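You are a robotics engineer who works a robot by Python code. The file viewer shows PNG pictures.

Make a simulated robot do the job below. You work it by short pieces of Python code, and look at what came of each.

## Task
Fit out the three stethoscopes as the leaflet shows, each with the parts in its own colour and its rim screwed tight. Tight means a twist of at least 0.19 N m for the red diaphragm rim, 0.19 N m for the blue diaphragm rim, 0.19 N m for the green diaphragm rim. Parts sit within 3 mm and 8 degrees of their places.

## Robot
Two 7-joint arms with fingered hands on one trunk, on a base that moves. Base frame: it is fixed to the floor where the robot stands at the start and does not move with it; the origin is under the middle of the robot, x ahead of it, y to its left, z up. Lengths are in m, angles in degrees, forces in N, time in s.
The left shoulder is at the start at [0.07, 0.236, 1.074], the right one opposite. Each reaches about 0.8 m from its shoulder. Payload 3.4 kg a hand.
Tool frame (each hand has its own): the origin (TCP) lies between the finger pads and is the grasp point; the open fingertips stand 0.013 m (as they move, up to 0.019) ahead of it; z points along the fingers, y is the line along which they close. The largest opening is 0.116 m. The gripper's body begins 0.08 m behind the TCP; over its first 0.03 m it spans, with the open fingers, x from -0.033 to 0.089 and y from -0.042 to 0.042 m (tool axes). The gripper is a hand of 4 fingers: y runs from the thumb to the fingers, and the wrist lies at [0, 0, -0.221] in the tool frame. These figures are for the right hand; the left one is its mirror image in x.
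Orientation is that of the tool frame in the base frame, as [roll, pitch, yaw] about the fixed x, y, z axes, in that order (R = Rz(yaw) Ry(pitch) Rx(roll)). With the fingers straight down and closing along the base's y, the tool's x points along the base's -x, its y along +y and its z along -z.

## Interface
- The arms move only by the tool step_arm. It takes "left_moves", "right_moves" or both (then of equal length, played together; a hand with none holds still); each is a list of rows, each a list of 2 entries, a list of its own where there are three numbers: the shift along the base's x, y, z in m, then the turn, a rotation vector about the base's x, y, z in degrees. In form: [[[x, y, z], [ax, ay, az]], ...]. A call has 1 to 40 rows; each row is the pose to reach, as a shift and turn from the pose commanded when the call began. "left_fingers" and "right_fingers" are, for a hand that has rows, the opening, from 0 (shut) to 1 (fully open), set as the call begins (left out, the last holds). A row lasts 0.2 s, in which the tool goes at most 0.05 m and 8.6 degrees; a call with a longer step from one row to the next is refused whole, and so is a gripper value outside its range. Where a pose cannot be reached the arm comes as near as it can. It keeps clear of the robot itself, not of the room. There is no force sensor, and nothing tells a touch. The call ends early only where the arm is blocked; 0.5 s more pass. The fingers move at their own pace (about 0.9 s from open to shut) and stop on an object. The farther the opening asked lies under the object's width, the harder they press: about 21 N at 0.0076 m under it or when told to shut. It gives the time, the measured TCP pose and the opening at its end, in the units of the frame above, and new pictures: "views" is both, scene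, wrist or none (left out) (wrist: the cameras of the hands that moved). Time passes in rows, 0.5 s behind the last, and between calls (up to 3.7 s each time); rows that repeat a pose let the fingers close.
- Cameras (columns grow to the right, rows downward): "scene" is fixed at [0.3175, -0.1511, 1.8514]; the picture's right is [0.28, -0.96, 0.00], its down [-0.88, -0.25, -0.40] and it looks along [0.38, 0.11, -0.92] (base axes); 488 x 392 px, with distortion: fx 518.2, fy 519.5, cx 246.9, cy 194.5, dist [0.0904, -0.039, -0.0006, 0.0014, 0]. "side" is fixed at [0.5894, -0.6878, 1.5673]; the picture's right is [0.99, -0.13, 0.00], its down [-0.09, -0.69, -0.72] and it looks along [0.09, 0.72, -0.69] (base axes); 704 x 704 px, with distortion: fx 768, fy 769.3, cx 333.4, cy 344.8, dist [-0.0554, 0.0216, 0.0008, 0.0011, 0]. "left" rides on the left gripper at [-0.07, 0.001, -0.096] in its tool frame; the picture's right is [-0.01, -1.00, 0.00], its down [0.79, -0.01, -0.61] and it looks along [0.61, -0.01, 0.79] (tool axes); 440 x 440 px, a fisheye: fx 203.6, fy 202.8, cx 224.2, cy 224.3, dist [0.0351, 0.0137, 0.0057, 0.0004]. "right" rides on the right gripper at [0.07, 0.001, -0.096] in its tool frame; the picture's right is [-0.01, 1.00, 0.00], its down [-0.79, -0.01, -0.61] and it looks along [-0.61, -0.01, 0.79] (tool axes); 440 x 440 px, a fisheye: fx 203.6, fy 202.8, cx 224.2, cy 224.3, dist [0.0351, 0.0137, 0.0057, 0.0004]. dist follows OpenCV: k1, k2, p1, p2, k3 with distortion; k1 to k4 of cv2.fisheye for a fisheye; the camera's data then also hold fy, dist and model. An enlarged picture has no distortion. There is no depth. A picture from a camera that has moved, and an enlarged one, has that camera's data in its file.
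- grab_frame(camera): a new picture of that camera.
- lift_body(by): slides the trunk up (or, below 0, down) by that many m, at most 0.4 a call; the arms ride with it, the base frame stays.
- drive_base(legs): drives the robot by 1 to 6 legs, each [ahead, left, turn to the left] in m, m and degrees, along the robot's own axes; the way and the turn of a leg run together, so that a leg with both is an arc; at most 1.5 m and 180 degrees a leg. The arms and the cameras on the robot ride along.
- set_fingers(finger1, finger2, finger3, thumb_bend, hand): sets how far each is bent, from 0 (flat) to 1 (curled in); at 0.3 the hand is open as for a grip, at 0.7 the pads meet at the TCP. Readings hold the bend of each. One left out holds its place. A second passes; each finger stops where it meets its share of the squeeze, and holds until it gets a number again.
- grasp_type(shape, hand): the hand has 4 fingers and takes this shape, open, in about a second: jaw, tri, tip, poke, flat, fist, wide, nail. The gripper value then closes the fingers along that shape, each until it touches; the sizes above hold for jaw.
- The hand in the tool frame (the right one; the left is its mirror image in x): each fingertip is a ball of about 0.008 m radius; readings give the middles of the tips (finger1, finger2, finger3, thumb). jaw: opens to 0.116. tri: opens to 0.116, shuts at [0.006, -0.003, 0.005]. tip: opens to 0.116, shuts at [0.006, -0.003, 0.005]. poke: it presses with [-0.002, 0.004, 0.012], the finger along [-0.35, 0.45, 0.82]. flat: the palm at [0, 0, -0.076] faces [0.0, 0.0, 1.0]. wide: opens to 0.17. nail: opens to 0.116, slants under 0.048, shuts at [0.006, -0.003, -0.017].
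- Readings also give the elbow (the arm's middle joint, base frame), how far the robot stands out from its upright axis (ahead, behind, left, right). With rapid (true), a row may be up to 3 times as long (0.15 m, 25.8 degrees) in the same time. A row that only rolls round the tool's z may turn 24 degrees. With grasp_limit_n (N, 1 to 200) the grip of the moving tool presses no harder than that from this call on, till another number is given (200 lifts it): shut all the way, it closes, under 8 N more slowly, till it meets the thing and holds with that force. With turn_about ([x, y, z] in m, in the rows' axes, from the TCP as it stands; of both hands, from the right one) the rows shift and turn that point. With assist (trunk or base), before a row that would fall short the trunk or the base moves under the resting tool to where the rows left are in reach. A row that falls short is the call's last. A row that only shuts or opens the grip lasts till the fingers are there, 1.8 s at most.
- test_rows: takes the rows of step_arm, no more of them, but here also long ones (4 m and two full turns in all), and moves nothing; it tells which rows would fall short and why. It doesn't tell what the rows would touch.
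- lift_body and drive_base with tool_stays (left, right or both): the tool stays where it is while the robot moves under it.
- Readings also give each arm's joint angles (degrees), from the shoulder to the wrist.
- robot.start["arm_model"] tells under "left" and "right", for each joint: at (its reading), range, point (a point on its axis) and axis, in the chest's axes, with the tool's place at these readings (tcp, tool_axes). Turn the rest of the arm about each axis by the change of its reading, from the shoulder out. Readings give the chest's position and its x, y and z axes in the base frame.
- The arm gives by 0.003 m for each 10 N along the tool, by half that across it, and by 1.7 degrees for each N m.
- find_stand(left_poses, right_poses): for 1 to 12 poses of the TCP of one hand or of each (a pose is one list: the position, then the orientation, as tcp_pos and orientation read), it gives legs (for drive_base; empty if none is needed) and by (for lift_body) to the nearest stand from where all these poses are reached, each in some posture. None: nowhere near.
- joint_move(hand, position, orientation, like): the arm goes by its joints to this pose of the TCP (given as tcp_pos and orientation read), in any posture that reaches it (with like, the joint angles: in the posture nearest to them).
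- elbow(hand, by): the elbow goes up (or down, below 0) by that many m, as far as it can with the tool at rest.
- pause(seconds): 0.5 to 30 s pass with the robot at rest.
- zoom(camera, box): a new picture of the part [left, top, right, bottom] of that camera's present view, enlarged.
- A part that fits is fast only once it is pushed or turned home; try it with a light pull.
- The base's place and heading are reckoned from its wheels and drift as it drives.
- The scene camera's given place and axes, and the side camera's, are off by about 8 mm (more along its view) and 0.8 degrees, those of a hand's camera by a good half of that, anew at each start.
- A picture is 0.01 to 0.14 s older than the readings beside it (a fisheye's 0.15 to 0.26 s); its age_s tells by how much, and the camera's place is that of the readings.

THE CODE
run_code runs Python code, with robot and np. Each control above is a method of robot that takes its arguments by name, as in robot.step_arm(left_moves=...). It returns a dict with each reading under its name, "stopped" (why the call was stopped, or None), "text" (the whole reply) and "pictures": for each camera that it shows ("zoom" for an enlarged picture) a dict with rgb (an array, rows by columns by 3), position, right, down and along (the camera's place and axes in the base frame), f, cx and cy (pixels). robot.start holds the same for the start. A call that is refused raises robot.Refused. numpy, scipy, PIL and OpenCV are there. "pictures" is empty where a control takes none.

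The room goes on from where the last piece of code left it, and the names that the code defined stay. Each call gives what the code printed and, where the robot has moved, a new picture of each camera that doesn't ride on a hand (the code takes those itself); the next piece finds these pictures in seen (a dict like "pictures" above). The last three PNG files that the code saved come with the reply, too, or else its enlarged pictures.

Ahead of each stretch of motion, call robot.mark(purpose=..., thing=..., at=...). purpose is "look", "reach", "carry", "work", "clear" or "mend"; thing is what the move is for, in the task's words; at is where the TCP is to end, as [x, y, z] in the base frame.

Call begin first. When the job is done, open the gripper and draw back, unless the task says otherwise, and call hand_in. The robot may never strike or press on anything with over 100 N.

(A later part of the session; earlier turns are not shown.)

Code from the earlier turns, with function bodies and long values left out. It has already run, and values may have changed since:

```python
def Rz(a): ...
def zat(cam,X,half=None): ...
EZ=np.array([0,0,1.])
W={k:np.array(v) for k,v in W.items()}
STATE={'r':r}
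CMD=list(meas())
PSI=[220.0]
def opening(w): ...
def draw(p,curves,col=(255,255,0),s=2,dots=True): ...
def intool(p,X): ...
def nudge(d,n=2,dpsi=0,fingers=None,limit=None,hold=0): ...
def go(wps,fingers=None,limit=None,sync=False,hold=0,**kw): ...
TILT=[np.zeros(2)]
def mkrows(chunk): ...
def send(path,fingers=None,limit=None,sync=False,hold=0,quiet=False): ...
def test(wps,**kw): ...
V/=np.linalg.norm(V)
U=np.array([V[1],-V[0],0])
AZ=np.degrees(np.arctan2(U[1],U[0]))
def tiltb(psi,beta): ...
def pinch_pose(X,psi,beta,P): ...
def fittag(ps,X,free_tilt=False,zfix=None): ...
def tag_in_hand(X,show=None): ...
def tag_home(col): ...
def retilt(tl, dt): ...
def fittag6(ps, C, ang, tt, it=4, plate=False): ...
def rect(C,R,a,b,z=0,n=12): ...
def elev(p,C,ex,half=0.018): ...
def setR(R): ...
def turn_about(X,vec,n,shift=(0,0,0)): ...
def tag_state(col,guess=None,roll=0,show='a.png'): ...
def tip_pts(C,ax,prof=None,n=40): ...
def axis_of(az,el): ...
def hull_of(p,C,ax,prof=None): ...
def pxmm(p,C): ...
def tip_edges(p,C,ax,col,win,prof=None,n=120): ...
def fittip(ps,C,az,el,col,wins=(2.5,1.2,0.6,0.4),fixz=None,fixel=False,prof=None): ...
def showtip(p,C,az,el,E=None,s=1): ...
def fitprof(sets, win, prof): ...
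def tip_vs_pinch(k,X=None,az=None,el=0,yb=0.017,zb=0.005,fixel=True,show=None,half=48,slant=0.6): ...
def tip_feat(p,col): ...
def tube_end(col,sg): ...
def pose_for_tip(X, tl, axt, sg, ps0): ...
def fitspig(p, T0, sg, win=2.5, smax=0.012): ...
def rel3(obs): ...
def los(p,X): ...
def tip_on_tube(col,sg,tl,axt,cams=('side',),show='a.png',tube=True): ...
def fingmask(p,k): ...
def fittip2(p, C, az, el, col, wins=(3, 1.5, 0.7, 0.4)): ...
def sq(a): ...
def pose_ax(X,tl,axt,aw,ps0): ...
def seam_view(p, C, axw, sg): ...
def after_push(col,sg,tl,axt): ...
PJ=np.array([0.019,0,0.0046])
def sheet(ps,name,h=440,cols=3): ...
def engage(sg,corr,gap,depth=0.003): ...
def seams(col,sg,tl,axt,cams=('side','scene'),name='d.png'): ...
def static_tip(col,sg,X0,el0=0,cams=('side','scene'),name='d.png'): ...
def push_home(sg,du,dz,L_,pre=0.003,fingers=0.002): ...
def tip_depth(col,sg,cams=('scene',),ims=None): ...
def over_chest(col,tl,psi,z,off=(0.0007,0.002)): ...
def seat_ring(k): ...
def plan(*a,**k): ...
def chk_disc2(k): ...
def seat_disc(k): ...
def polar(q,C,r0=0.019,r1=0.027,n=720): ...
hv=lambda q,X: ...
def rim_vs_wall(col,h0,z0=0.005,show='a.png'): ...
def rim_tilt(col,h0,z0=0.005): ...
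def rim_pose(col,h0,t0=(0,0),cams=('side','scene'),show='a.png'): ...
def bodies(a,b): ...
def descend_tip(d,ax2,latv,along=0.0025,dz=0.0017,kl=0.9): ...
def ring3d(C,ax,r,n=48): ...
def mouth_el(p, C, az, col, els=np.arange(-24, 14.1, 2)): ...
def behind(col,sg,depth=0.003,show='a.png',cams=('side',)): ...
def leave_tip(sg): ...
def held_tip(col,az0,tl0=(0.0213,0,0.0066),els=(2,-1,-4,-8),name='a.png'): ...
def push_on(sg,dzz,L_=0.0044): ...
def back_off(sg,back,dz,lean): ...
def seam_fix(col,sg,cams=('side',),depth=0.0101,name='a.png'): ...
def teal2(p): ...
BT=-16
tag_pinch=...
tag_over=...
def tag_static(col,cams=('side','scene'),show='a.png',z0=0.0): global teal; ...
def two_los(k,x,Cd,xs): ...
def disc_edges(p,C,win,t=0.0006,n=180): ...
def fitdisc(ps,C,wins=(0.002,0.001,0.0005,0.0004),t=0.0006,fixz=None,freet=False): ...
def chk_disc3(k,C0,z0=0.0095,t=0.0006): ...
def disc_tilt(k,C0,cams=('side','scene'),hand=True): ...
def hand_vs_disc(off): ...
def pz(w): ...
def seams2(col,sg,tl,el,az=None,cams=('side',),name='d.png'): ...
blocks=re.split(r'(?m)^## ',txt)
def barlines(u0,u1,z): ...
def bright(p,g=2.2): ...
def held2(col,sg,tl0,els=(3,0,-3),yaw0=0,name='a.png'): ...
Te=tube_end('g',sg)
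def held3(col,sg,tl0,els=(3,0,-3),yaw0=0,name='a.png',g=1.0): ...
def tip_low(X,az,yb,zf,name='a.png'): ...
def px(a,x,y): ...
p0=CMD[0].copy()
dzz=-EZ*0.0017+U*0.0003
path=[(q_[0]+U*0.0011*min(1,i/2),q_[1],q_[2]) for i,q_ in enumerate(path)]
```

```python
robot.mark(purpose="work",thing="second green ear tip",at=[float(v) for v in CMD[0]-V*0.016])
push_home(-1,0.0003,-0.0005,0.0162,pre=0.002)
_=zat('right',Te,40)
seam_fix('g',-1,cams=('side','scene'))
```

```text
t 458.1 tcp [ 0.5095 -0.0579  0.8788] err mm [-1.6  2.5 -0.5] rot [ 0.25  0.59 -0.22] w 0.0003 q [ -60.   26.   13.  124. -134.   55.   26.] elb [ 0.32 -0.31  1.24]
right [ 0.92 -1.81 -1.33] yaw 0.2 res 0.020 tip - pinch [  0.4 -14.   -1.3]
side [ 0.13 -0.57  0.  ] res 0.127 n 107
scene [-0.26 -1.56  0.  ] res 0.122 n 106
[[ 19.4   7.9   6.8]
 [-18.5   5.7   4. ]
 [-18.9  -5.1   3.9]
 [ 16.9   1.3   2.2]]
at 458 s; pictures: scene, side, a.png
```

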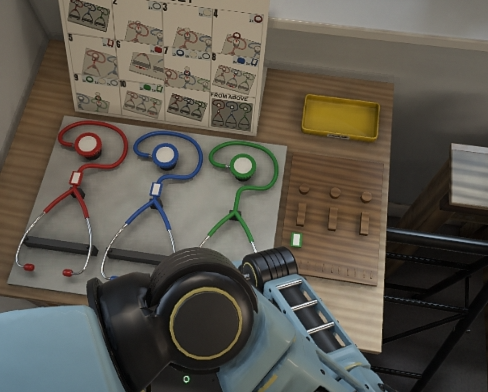

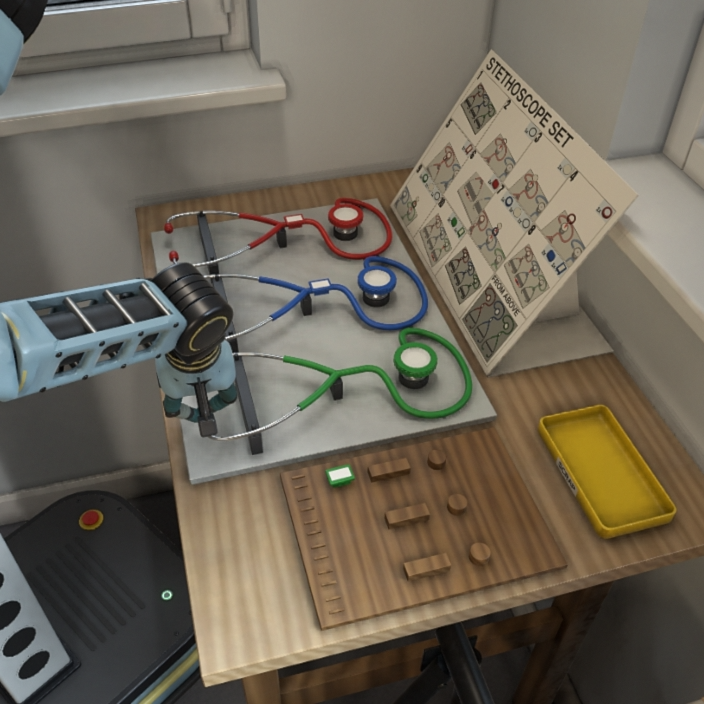

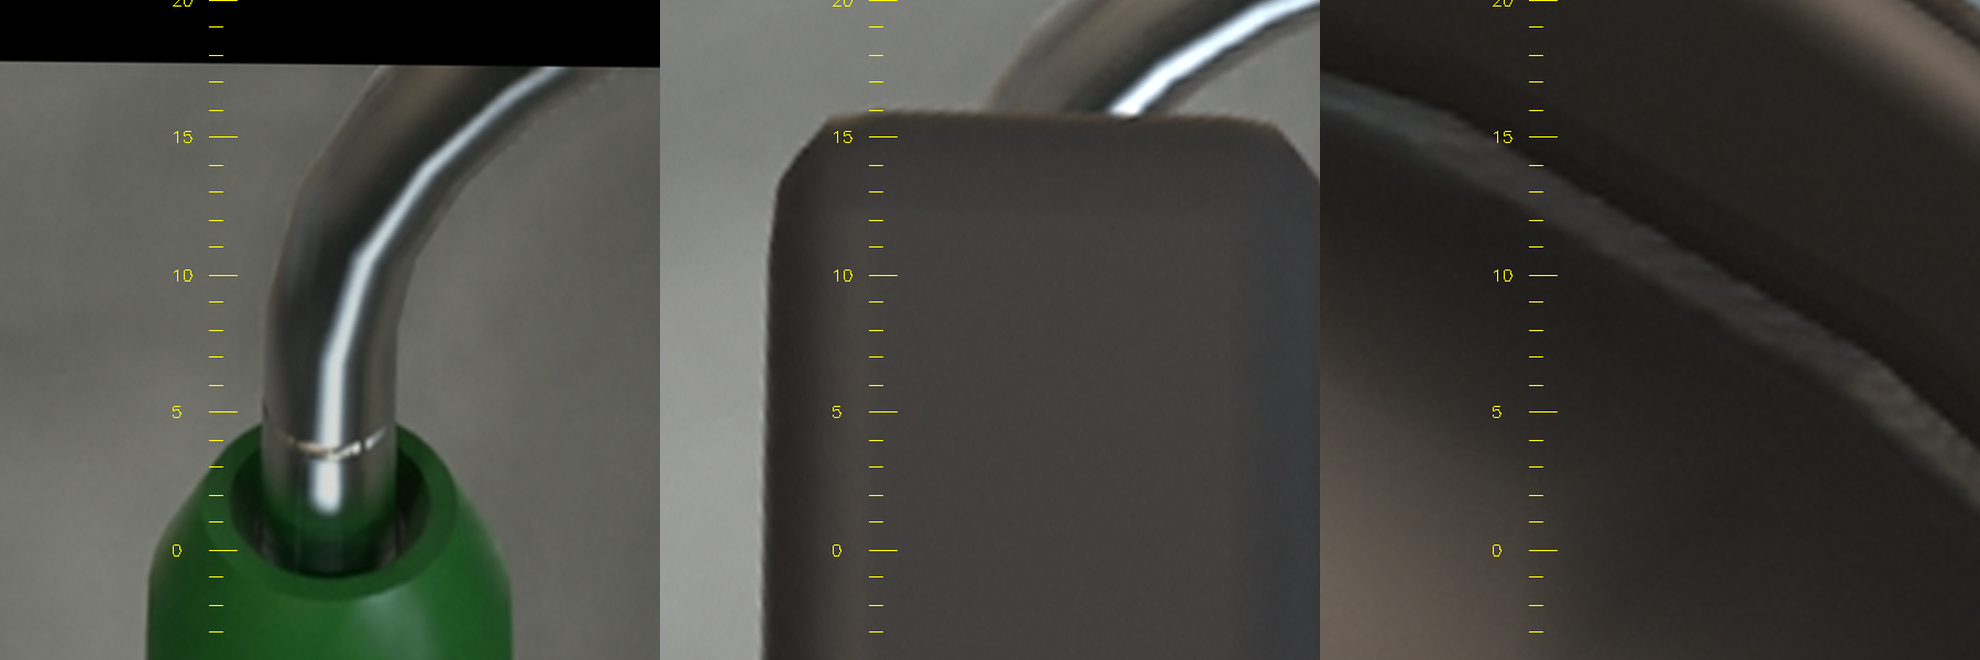

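```python
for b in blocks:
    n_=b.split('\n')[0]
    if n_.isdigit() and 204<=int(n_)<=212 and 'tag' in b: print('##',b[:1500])
qs=[zat('side',W['gtag'],22),zat('scene',W['gtag'],18)]
Ct,ang,tt,e=fittag(qs,W['gtag']);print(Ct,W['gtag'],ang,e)
sheet([draw(q,[rect(Ct,Rz(ang),0.012,0.0065)],s=1) for q in qs]+[zat('side',tag_home('g'),30)],'a.png',660,3)
```

```text
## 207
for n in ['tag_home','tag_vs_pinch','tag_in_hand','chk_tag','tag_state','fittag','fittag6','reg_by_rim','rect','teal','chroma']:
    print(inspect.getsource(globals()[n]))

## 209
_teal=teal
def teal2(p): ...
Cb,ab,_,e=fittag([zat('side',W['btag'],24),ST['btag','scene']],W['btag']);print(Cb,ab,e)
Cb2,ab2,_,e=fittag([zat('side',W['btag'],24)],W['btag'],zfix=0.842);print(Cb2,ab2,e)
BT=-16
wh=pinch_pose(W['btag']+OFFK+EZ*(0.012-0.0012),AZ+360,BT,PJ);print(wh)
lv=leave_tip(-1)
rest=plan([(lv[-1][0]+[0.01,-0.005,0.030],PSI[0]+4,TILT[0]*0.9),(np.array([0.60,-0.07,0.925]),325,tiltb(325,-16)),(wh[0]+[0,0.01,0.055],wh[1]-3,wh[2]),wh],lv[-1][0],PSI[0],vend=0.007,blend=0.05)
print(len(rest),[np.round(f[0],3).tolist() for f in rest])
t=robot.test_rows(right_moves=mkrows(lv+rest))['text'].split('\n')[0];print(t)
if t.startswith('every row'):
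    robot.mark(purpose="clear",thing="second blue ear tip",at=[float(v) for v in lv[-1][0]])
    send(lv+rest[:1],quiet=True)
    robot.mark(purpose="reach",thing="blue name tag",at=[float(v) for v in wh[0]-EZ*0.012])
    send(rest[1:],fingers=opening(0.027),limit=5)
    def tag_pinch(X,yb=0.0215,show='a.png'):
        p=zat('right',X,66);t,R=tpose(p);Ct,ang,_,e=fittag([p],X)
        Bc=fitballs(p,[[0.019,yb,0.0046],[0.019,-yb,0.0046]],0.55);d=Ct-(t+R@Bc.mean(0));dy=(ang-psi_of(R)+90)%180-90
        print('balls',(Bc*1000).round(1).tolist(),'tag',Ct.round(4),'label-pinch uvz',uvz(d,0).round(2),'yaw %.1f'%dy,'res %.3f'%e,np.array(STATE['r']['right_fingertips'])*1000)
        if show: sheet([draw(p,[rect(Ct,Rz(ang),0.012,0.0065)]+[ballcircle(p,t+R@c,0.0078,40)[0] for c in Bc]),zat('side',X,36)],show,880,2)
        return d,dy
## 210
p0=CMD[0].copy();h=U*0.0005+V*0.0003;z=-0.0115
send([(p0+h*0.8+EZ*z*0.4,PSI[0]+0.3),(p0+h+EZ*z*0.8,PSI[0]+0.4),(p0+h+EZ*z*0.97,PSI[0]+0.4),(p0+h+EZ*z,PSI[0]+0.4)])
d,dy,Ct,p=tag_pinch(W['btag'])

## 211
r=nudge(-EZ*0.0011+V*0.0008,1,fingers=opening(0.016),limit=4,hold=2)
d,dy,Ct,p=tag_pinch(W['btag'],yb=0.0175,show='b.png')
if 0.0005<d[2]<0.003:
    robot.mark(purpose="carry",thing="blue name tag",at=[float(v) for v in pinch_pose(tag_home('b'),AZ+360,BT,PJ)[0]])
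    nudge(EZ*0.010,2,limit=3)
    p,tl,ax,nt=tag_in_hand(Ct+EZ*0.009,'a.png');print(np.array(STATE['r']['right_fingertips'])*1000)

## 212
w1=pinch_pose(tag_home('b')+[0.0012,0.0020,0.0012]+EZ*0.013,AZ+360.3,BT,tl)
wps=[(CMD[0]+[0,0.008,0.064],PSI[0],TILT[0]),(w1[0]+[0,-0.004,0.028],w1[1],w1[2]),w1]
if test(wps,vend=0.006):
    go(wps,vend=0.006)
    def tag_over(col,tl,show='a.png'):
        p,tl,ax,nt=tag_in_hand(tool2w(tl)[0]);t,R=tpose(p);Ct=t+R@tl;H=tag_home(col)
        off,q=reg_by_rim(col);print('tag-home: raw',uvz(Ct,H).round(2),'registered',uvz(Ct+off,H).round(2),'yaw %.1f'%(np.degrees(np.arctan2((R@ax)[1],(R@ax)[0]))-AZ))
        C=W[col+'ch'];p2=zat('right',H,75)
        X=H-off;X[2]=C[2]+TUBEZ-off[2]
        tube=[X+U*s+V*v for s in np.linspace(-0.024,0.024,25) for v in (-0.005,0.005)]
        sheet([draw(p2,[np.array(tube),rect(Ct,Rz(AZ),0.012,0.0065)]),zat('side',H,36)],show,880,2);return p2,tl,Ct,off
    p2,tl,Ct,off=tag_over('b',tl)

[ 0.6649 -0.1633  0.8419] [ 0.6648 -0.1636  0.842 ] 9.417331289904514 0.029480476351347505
at 458 s; pictures: a.png
```

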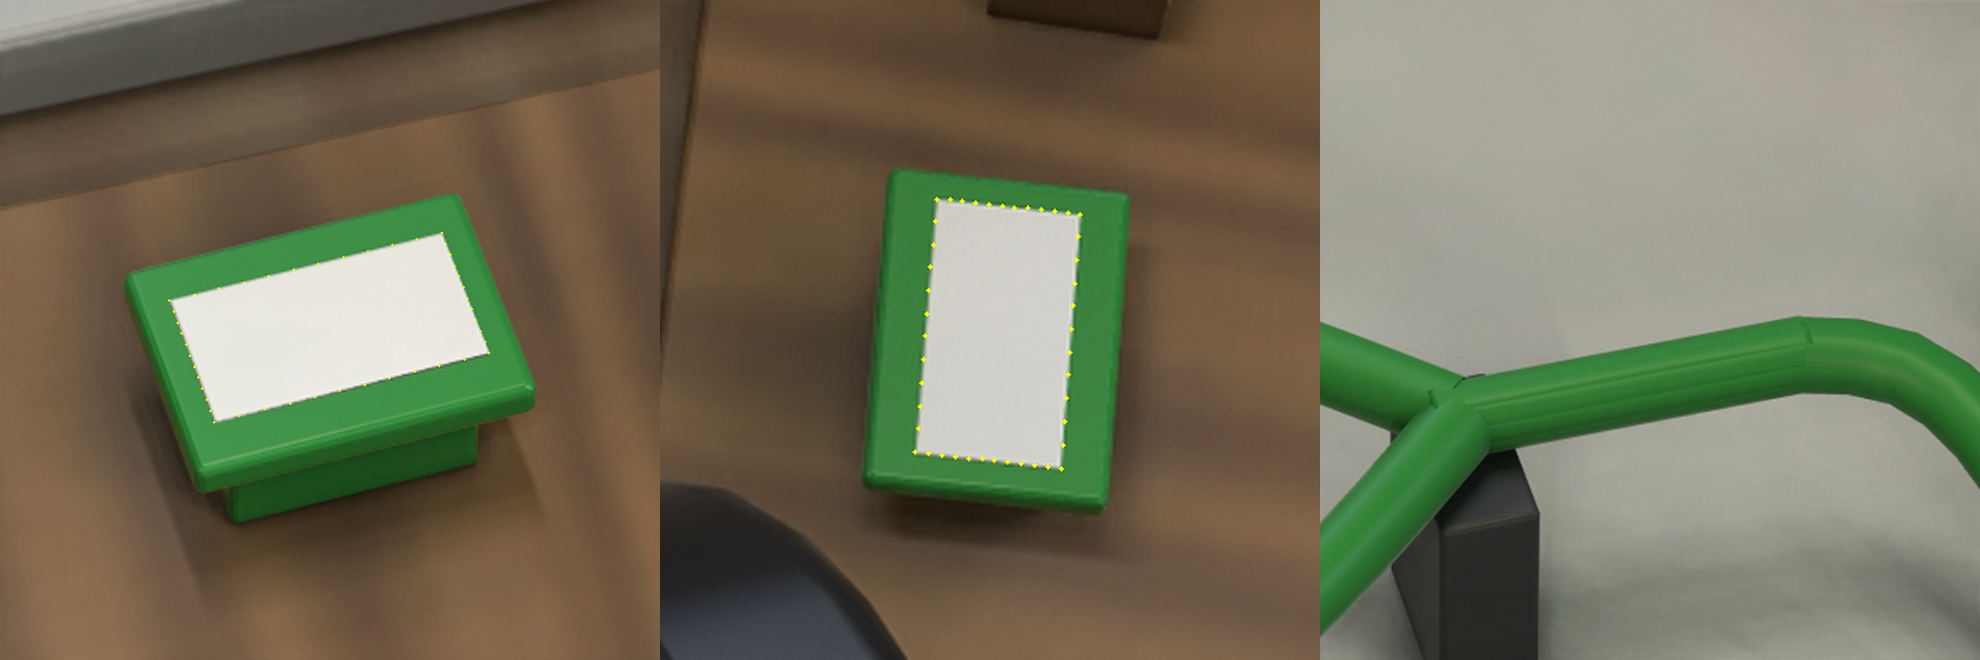

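```python
wh=pinch_pose(W['gtag']+np.array([0.0012,0.0028,0.0010])+EZ*0.011,369.5,BT,PJ);print(wh)
p0=CMD[0].copy();T_=TILT[0].copy()
lv=[(p0+V*0.005,PSI[0],T_),(p0+V*0.0095+EZ*0.002,PSI[0],T_),(p0+V*0.011+EZ*0.016,PSI[0],T_)]
rest=plan([(lv[-1][0]+[0.008,-0.004,0.034],PSI[0]+5,tiltb(PSI[0]+5,-19)),(np.array([0.59,-0.105,0.928]),325,tiltb(325,-16)),(wh[0]+[0,0.004,0.055],wh[1]-3,wh[2]),wh],lv[-1][0],PSI[0],vend=0.007,blend=0.05)
print(len(rest),[np.round(f[0],3).tolist() for f in rest])
t=robot.test_rows(right_moves=mkrows(lv+rest))['text'].split('\n')[0];print(t)
if t.startswith('every row'):
    robot.mark(purpose="clear",thing="second green ear tip",at=[float(v) for v in rest[0][0]])
    send(lv+rest[:1],quiet=True)
    robot.mark(purpose="reach",thing="green name tag",at=[float(v) for v in wh[0]-EZ*0.012])
    send(rest[1:],fingers=opening(0.027),limit=5)
    _=zat('right',W['gtag'],40)
    d,dy,Ct,p=tag_pinch(W['gtag'])
    ims=[];tip_depth('g',-1,('side','scene'),ims);tip_depth('g',1,('side','scene'),ims);sheet(ims,'b.png',490,4)
```

```text
(array([ 0.6492, -0.1636,  0.8636]), 369.5, array([-2.6408, 15.7806]))
18 [[0.513, -0.051, 0.91], [0.521, -0.056, 0.926], [0.534, -0.065, 0.929], [0.546, -0.074, 0.929], [0.559, -0.083, 0.929], [0.571, -0.092, 0.928], [0.584, -0.101, 0.928], [0.595, -0.11, 0.927], [0.605, -0.119, 0.926], [0.616, -0.129, 0.924], [0.626, -0.138, 0.922], [0.635, -0.147, 0.921], [0.643, -0.154, 0.917], [0.649, -0.16, 0.903], [0.649, -0.162, 0.883], [0.649, -0.163, 0.87], [0.649, -0.164, 0.864], [0.649, -0.164, 0.864]]
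every row is in reach
t 463.3 tcp [ 0.6491 -0.1659  0.862 ] err mm [-0.1 -2.3 -1.6] rot [-0.19 -0.03 -0.44] w 0.0266 q [ -33.   61.   -1.   92. -112.   71.  -60.] elb [ 0.51 -0.3   1.25]
balls [[19.0, 21.1, 4.3], [19.0, -21.4, 3.9]] tag [ 0.6669 -0.1629  0.8412] label-pinch uvz [ -0.11  -0.94 -11.87] yaw 0.3 res 0.016 [[ 18.4  20.1   5.2]
 [-19.   22.3   5.1]
 [-18.5 -21.7   4.8]
 [ 18.2 -22.7   5.6]]
g -1 side tip [ 0.   -1.16  0.  ] depth 10.0 res 0.020 n 108
g -1 scene tip [ 0.56 -1.86  0.  ] depth 10.7 res 0.113 n 96
g 1 side tip [-0.01  1.76  0.  ] depth 10.6 res 0.072 n 120
g 1 scene tip [0.58 3.15 0.  ] depth 12.0 res 0.127 n 107
at 463 s; pictures: scene, side, a.png, b.png
```

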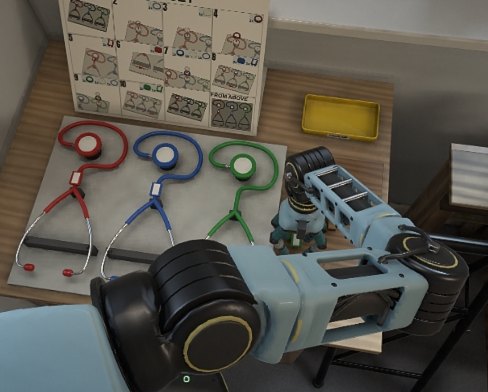

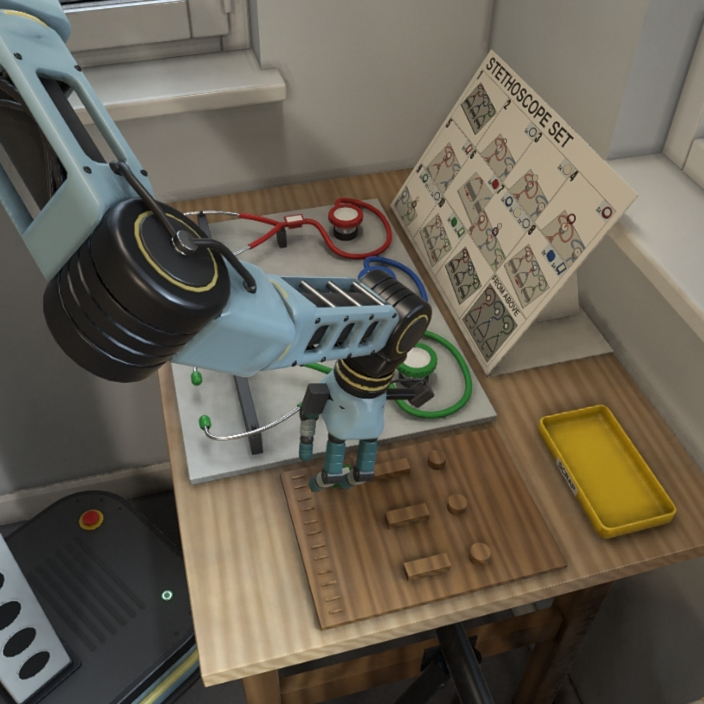

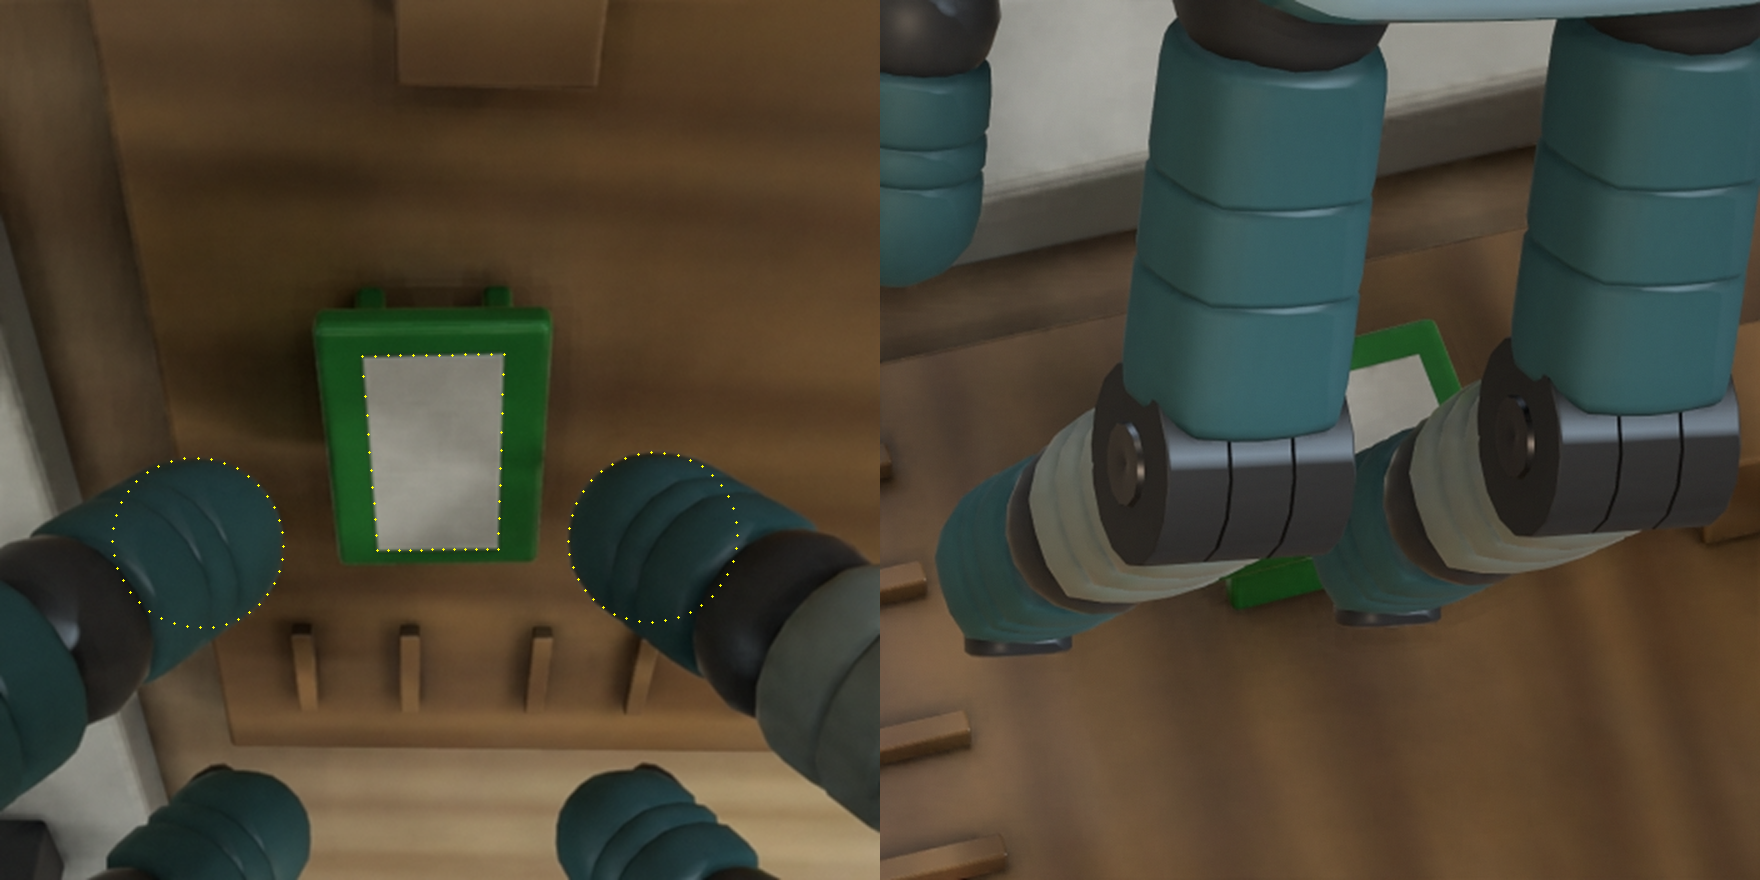

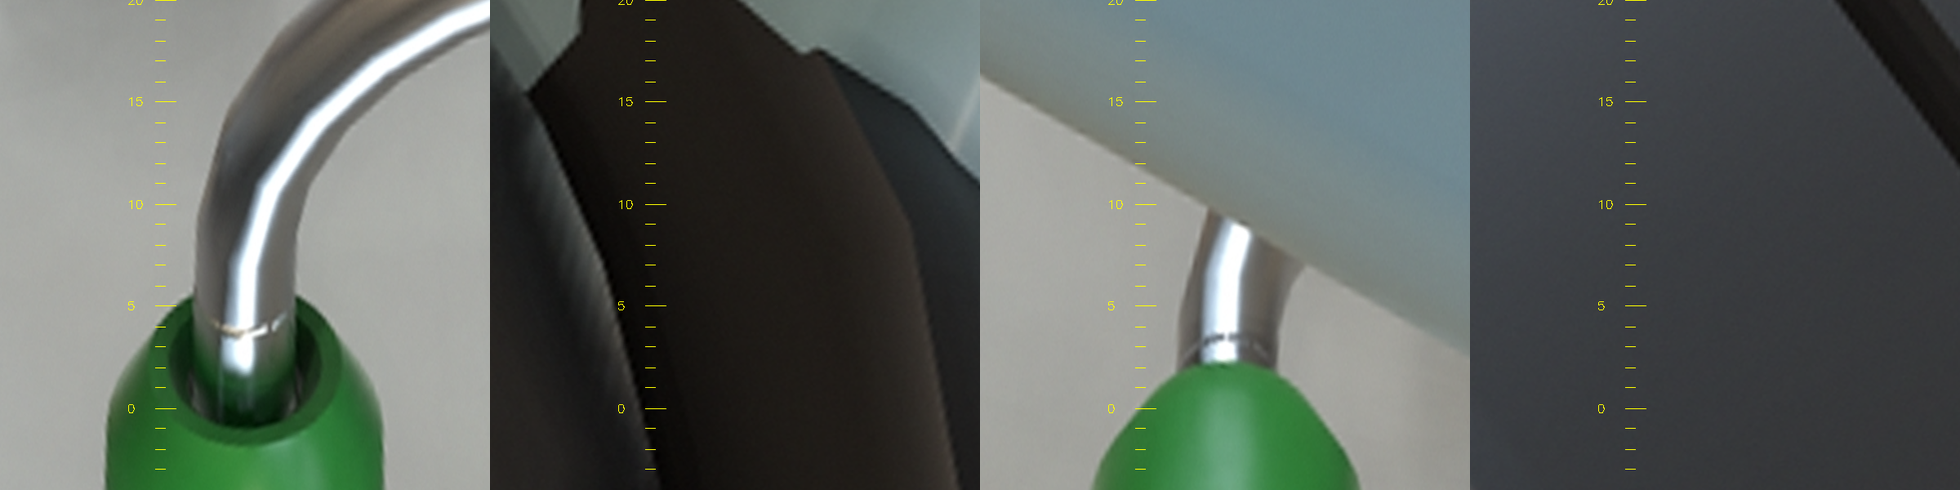

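```python
p0=CMD[0].copy();h=-V*0.0008;z=-0.0128
send([(p0+h*0.8+EZ*z*0.4,PSI[0]+0.2),(p0+h+EZ*z*0.8,PSI[0]+0.3),(p0+h+EZ*z*0.97,PSI[0]+0.3),(p0+h+EZ*z,PSI[0]+0.3)])
_=zat('right',W['gtag'],40)
d,dy,Ct,p=tag_pinch(W['gtag'])
```

```text
t 464.4 tcp [ 0.6478 -0.1658  0.8499] err mm [-1.5 -1.4 -0.9] rot [-0.29  0.05 -0.23] w 0.0266 q [ -30.   59.   -4.   90. -113.   70.  -62.] elb [ 0.51 -0.3   1.24]
balls [[19.0, 21.1, 4.3], [19.0, -21.3, 3.9]] tag [ 0.666  -0.1629  0.8404] label-pinch uvz [0.39 0.39 0.66] yaw -0.1 res 0.015 [[ 18.4  20.1   5.2]
 [-19.   22.3   5.1]
 [-18.5 -21.7   4.8]
 [ 18.2 -22.7   5.6]]
at 464 s; pictures: scene, side, a.png
```

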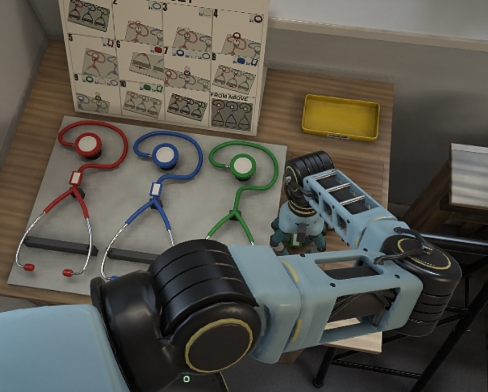

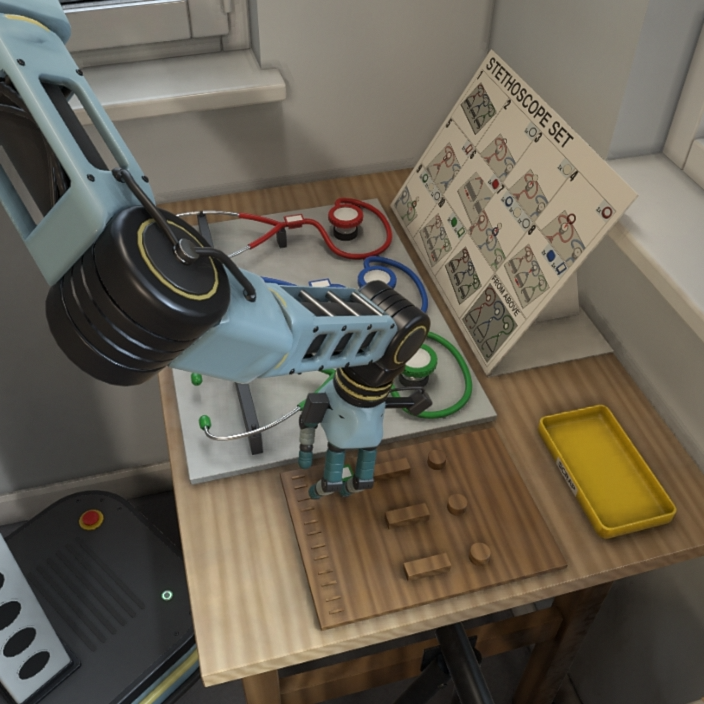

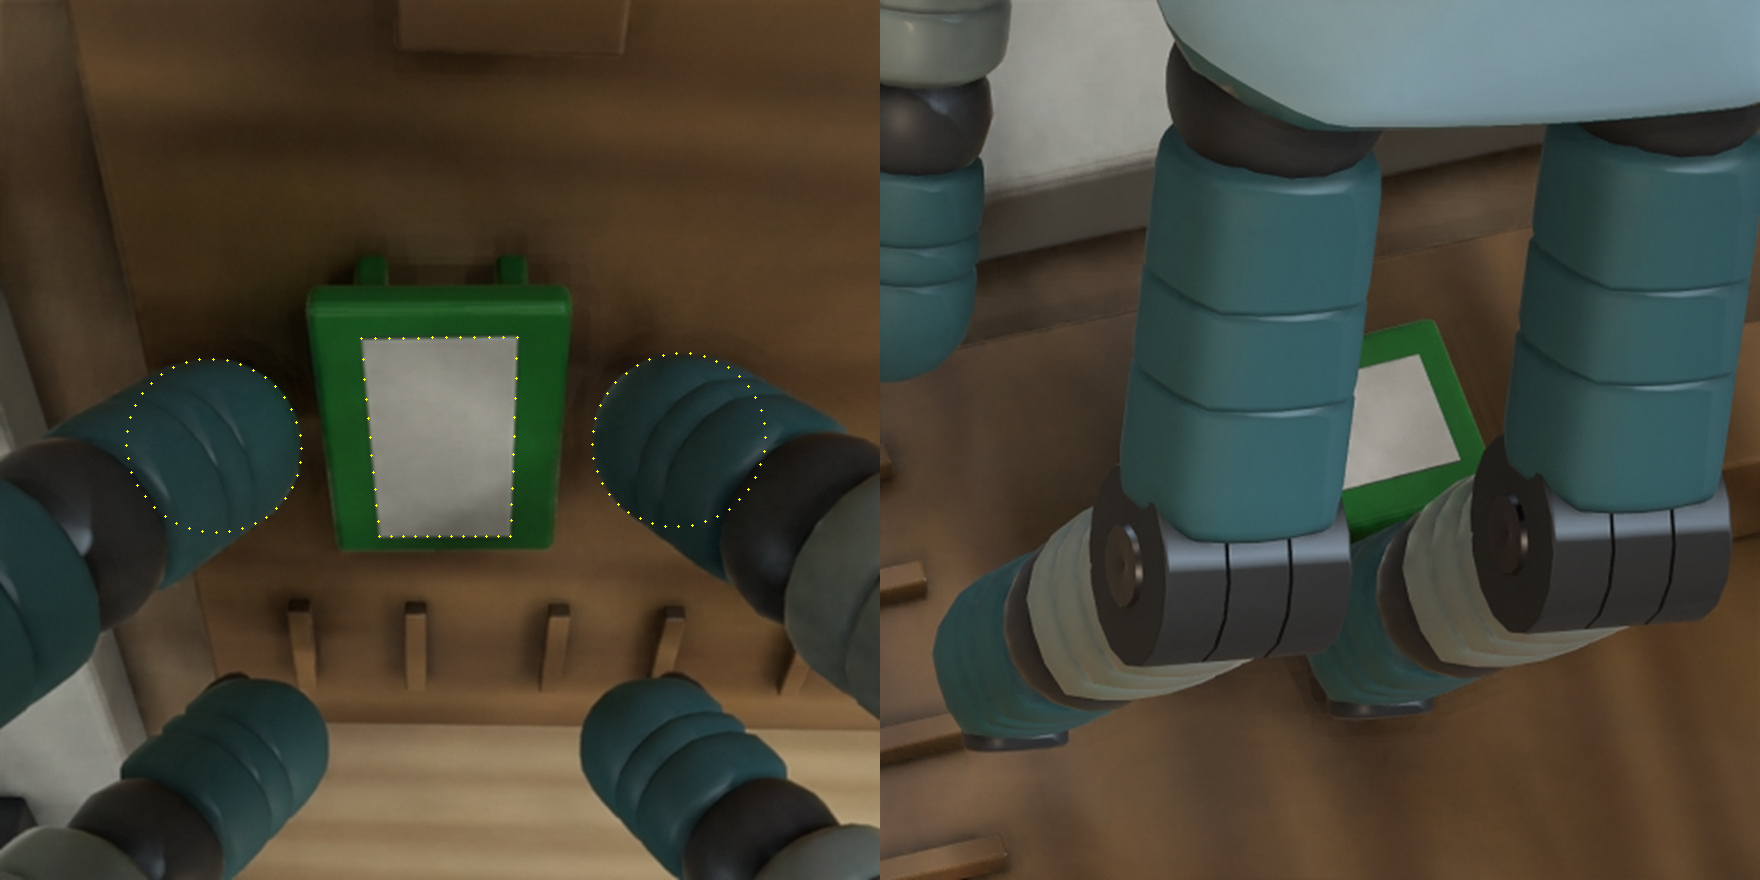

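```python
r=nudge(-EZ*0.0007+V*0.0003+U*0.0003,1,fingers=opening(0.016),limit=4,hold=2)
_=zat('right',W['gtag'],40)
d,dy,Ct,p=tag_pinch(W['gtag'],yb=0.0175,show='b.png')
if 0.0005<d[2]<0.003:
    robot.mark(purpose="carry",thing="green name tag",at=[float(v) for v in pinch_pose(tag_home('g'),AZ+360,BT,PJ)[0]])
    nudge(EZ*0.010,2,limit=3)
    _=zat('right',W['gtag'],40)
    p,tl,ax,nt=tag_in_hand(Ct+EZ*0.009,'a.png');print(np.array(STATE['r']['right_fingertips'])*1000)
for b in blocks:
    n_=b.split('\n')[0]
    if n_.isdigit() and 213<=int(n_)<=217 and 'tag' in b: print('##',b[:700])
```

```text
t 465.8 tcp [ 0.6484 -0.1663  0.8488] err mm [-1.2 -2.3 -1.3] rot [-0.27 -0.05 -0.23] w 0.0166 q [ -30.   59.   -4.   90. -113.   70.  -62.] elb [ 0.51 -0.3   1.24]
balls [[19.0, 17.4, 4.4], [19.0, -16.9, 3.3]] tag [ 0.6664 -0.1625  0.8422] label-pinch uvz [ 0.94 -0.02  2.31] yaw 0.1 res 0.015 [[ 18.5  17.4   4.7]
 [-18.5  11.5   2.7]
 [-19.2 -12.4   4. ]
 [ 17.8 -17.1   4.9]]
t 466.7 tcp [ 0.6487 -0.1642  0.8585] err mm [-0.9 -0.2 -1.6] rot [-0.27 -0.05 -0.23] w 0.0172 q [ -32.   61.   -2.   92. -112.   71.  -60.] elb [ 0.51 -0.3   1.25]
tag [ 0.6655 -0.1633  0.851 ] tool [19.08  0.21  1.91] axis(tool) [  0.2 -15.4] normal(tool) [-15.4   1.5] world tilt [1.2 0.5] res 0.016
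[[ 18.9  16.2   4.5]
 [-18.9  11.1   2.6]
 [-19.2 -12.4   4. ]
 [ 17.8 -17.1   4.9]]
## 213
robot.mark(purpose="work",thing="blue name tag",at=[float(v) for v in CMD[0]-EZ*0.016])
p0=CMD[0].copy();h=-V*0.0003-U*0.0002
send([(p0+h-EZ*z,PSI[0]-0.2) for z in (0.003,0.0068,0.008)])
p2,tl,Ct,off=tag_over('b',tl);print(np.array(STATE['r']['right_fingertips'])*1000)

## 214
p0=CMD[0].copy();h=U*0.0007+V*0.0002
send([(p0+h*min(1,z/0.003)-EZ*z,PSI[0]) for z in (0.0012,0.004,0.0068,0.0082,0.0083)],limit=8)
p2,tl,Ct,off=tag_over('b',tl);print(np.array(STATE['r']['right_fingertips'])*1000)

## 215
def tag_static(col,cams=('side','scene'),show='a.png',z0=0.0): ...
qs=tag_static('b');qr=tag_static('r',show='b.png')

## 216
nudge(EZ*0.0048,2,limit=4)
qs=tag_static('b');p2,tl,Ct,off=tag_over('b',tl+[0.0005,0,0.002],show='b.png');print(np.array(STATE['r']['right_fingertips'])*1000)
at 467 s; pictures: scene, side, b.png, a.png
```

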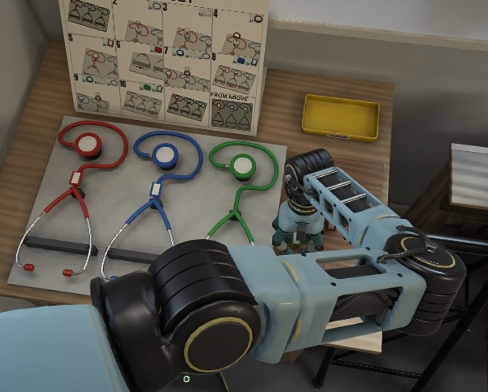

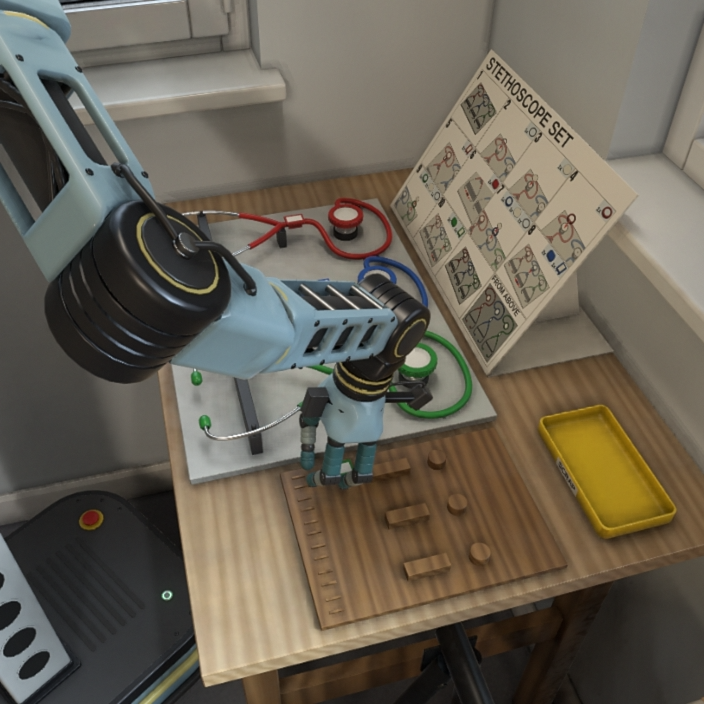

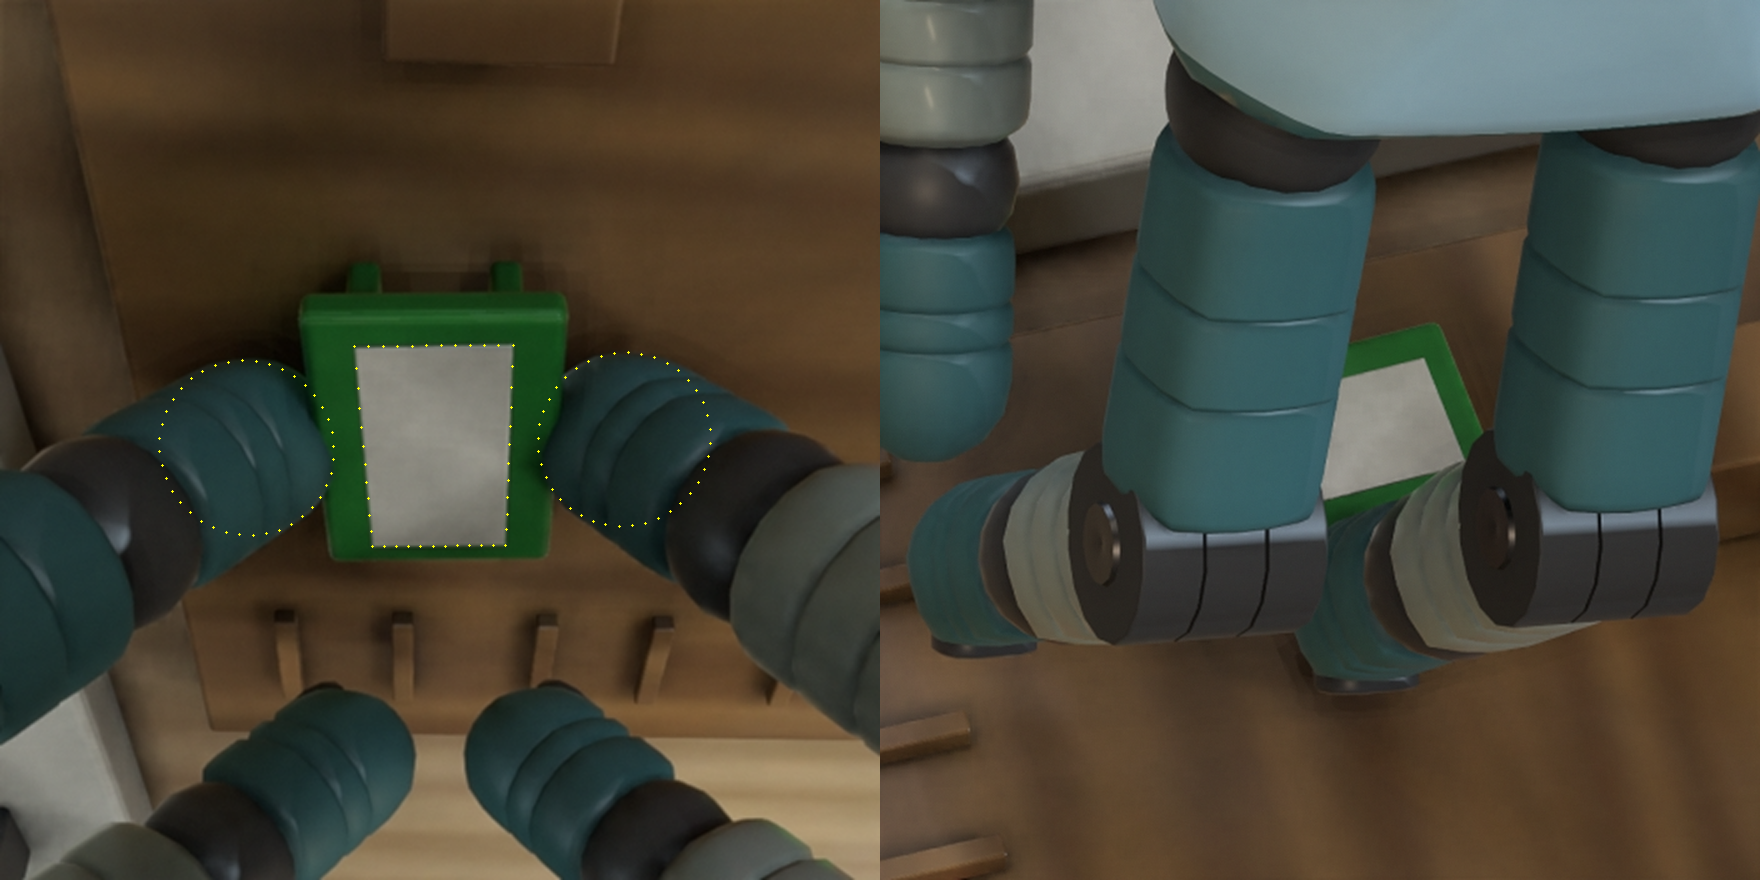

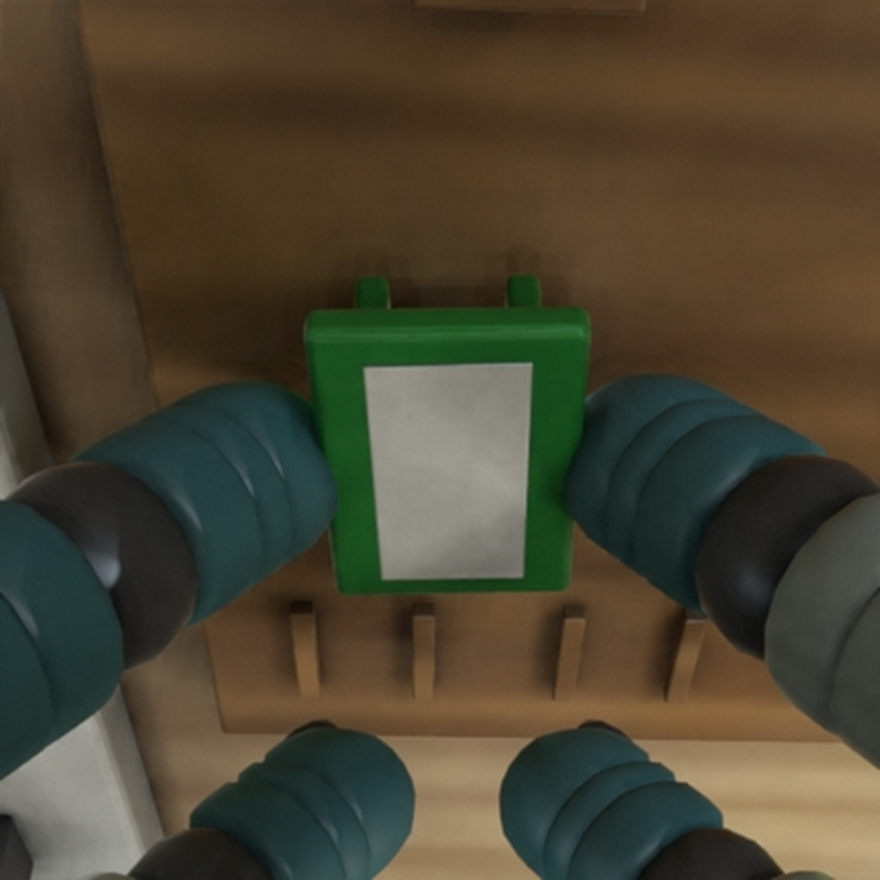

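```python
print(tag_home('g'))
w1=pinch_pose(tag_home('g')+[0.0010,0.0016,0.0012]+EZ*0.013,AZ+360.3,BT,tl)
wps=[(CMD[0]+[0,0.008,0.062],PSI[0],TILT[0]),(w1[0]+[0,-0.004,0.026],w1[1],w1[2]),w1]
if test(wps,vend=0.006):
    go(wps,vend=0.006)
    _=zat('right',tag_home('g'),40)
    p2,tl,Ct,off=tag_over('g',tl)
```

```text
[ 0.7007 -0.0257  0.8763]
10 every row is in reach
t 468.9 tcp [ 0.6823 -0.0292  0.8965] err mm [-1.7 -2.9 -1.1] rot [-0.33  0.26 -0.06] w 0.0172 q [   0.   53.  -20.   91. -118.   86.  -46.] elb [ 0.55 -0.24  1.21]
tag [ 0.7032 -0.0276  0.8889] tool [21.49  1.35 -0.49] axis(tool) [-53.6  -5.3] normal(tool) [-2.6  4.7] world tilt [ 2.7 14.1] res 0.175
rim in hand picture minus known [ 0.18  0.44 -3.4 ] res 0.00
tag-home: raw [ 2.2  -2.23 12.61] registered [ 2.02 -2.67 16.  ] yaw 69.7
at 469 s; pictures: scene, side, a.png
```

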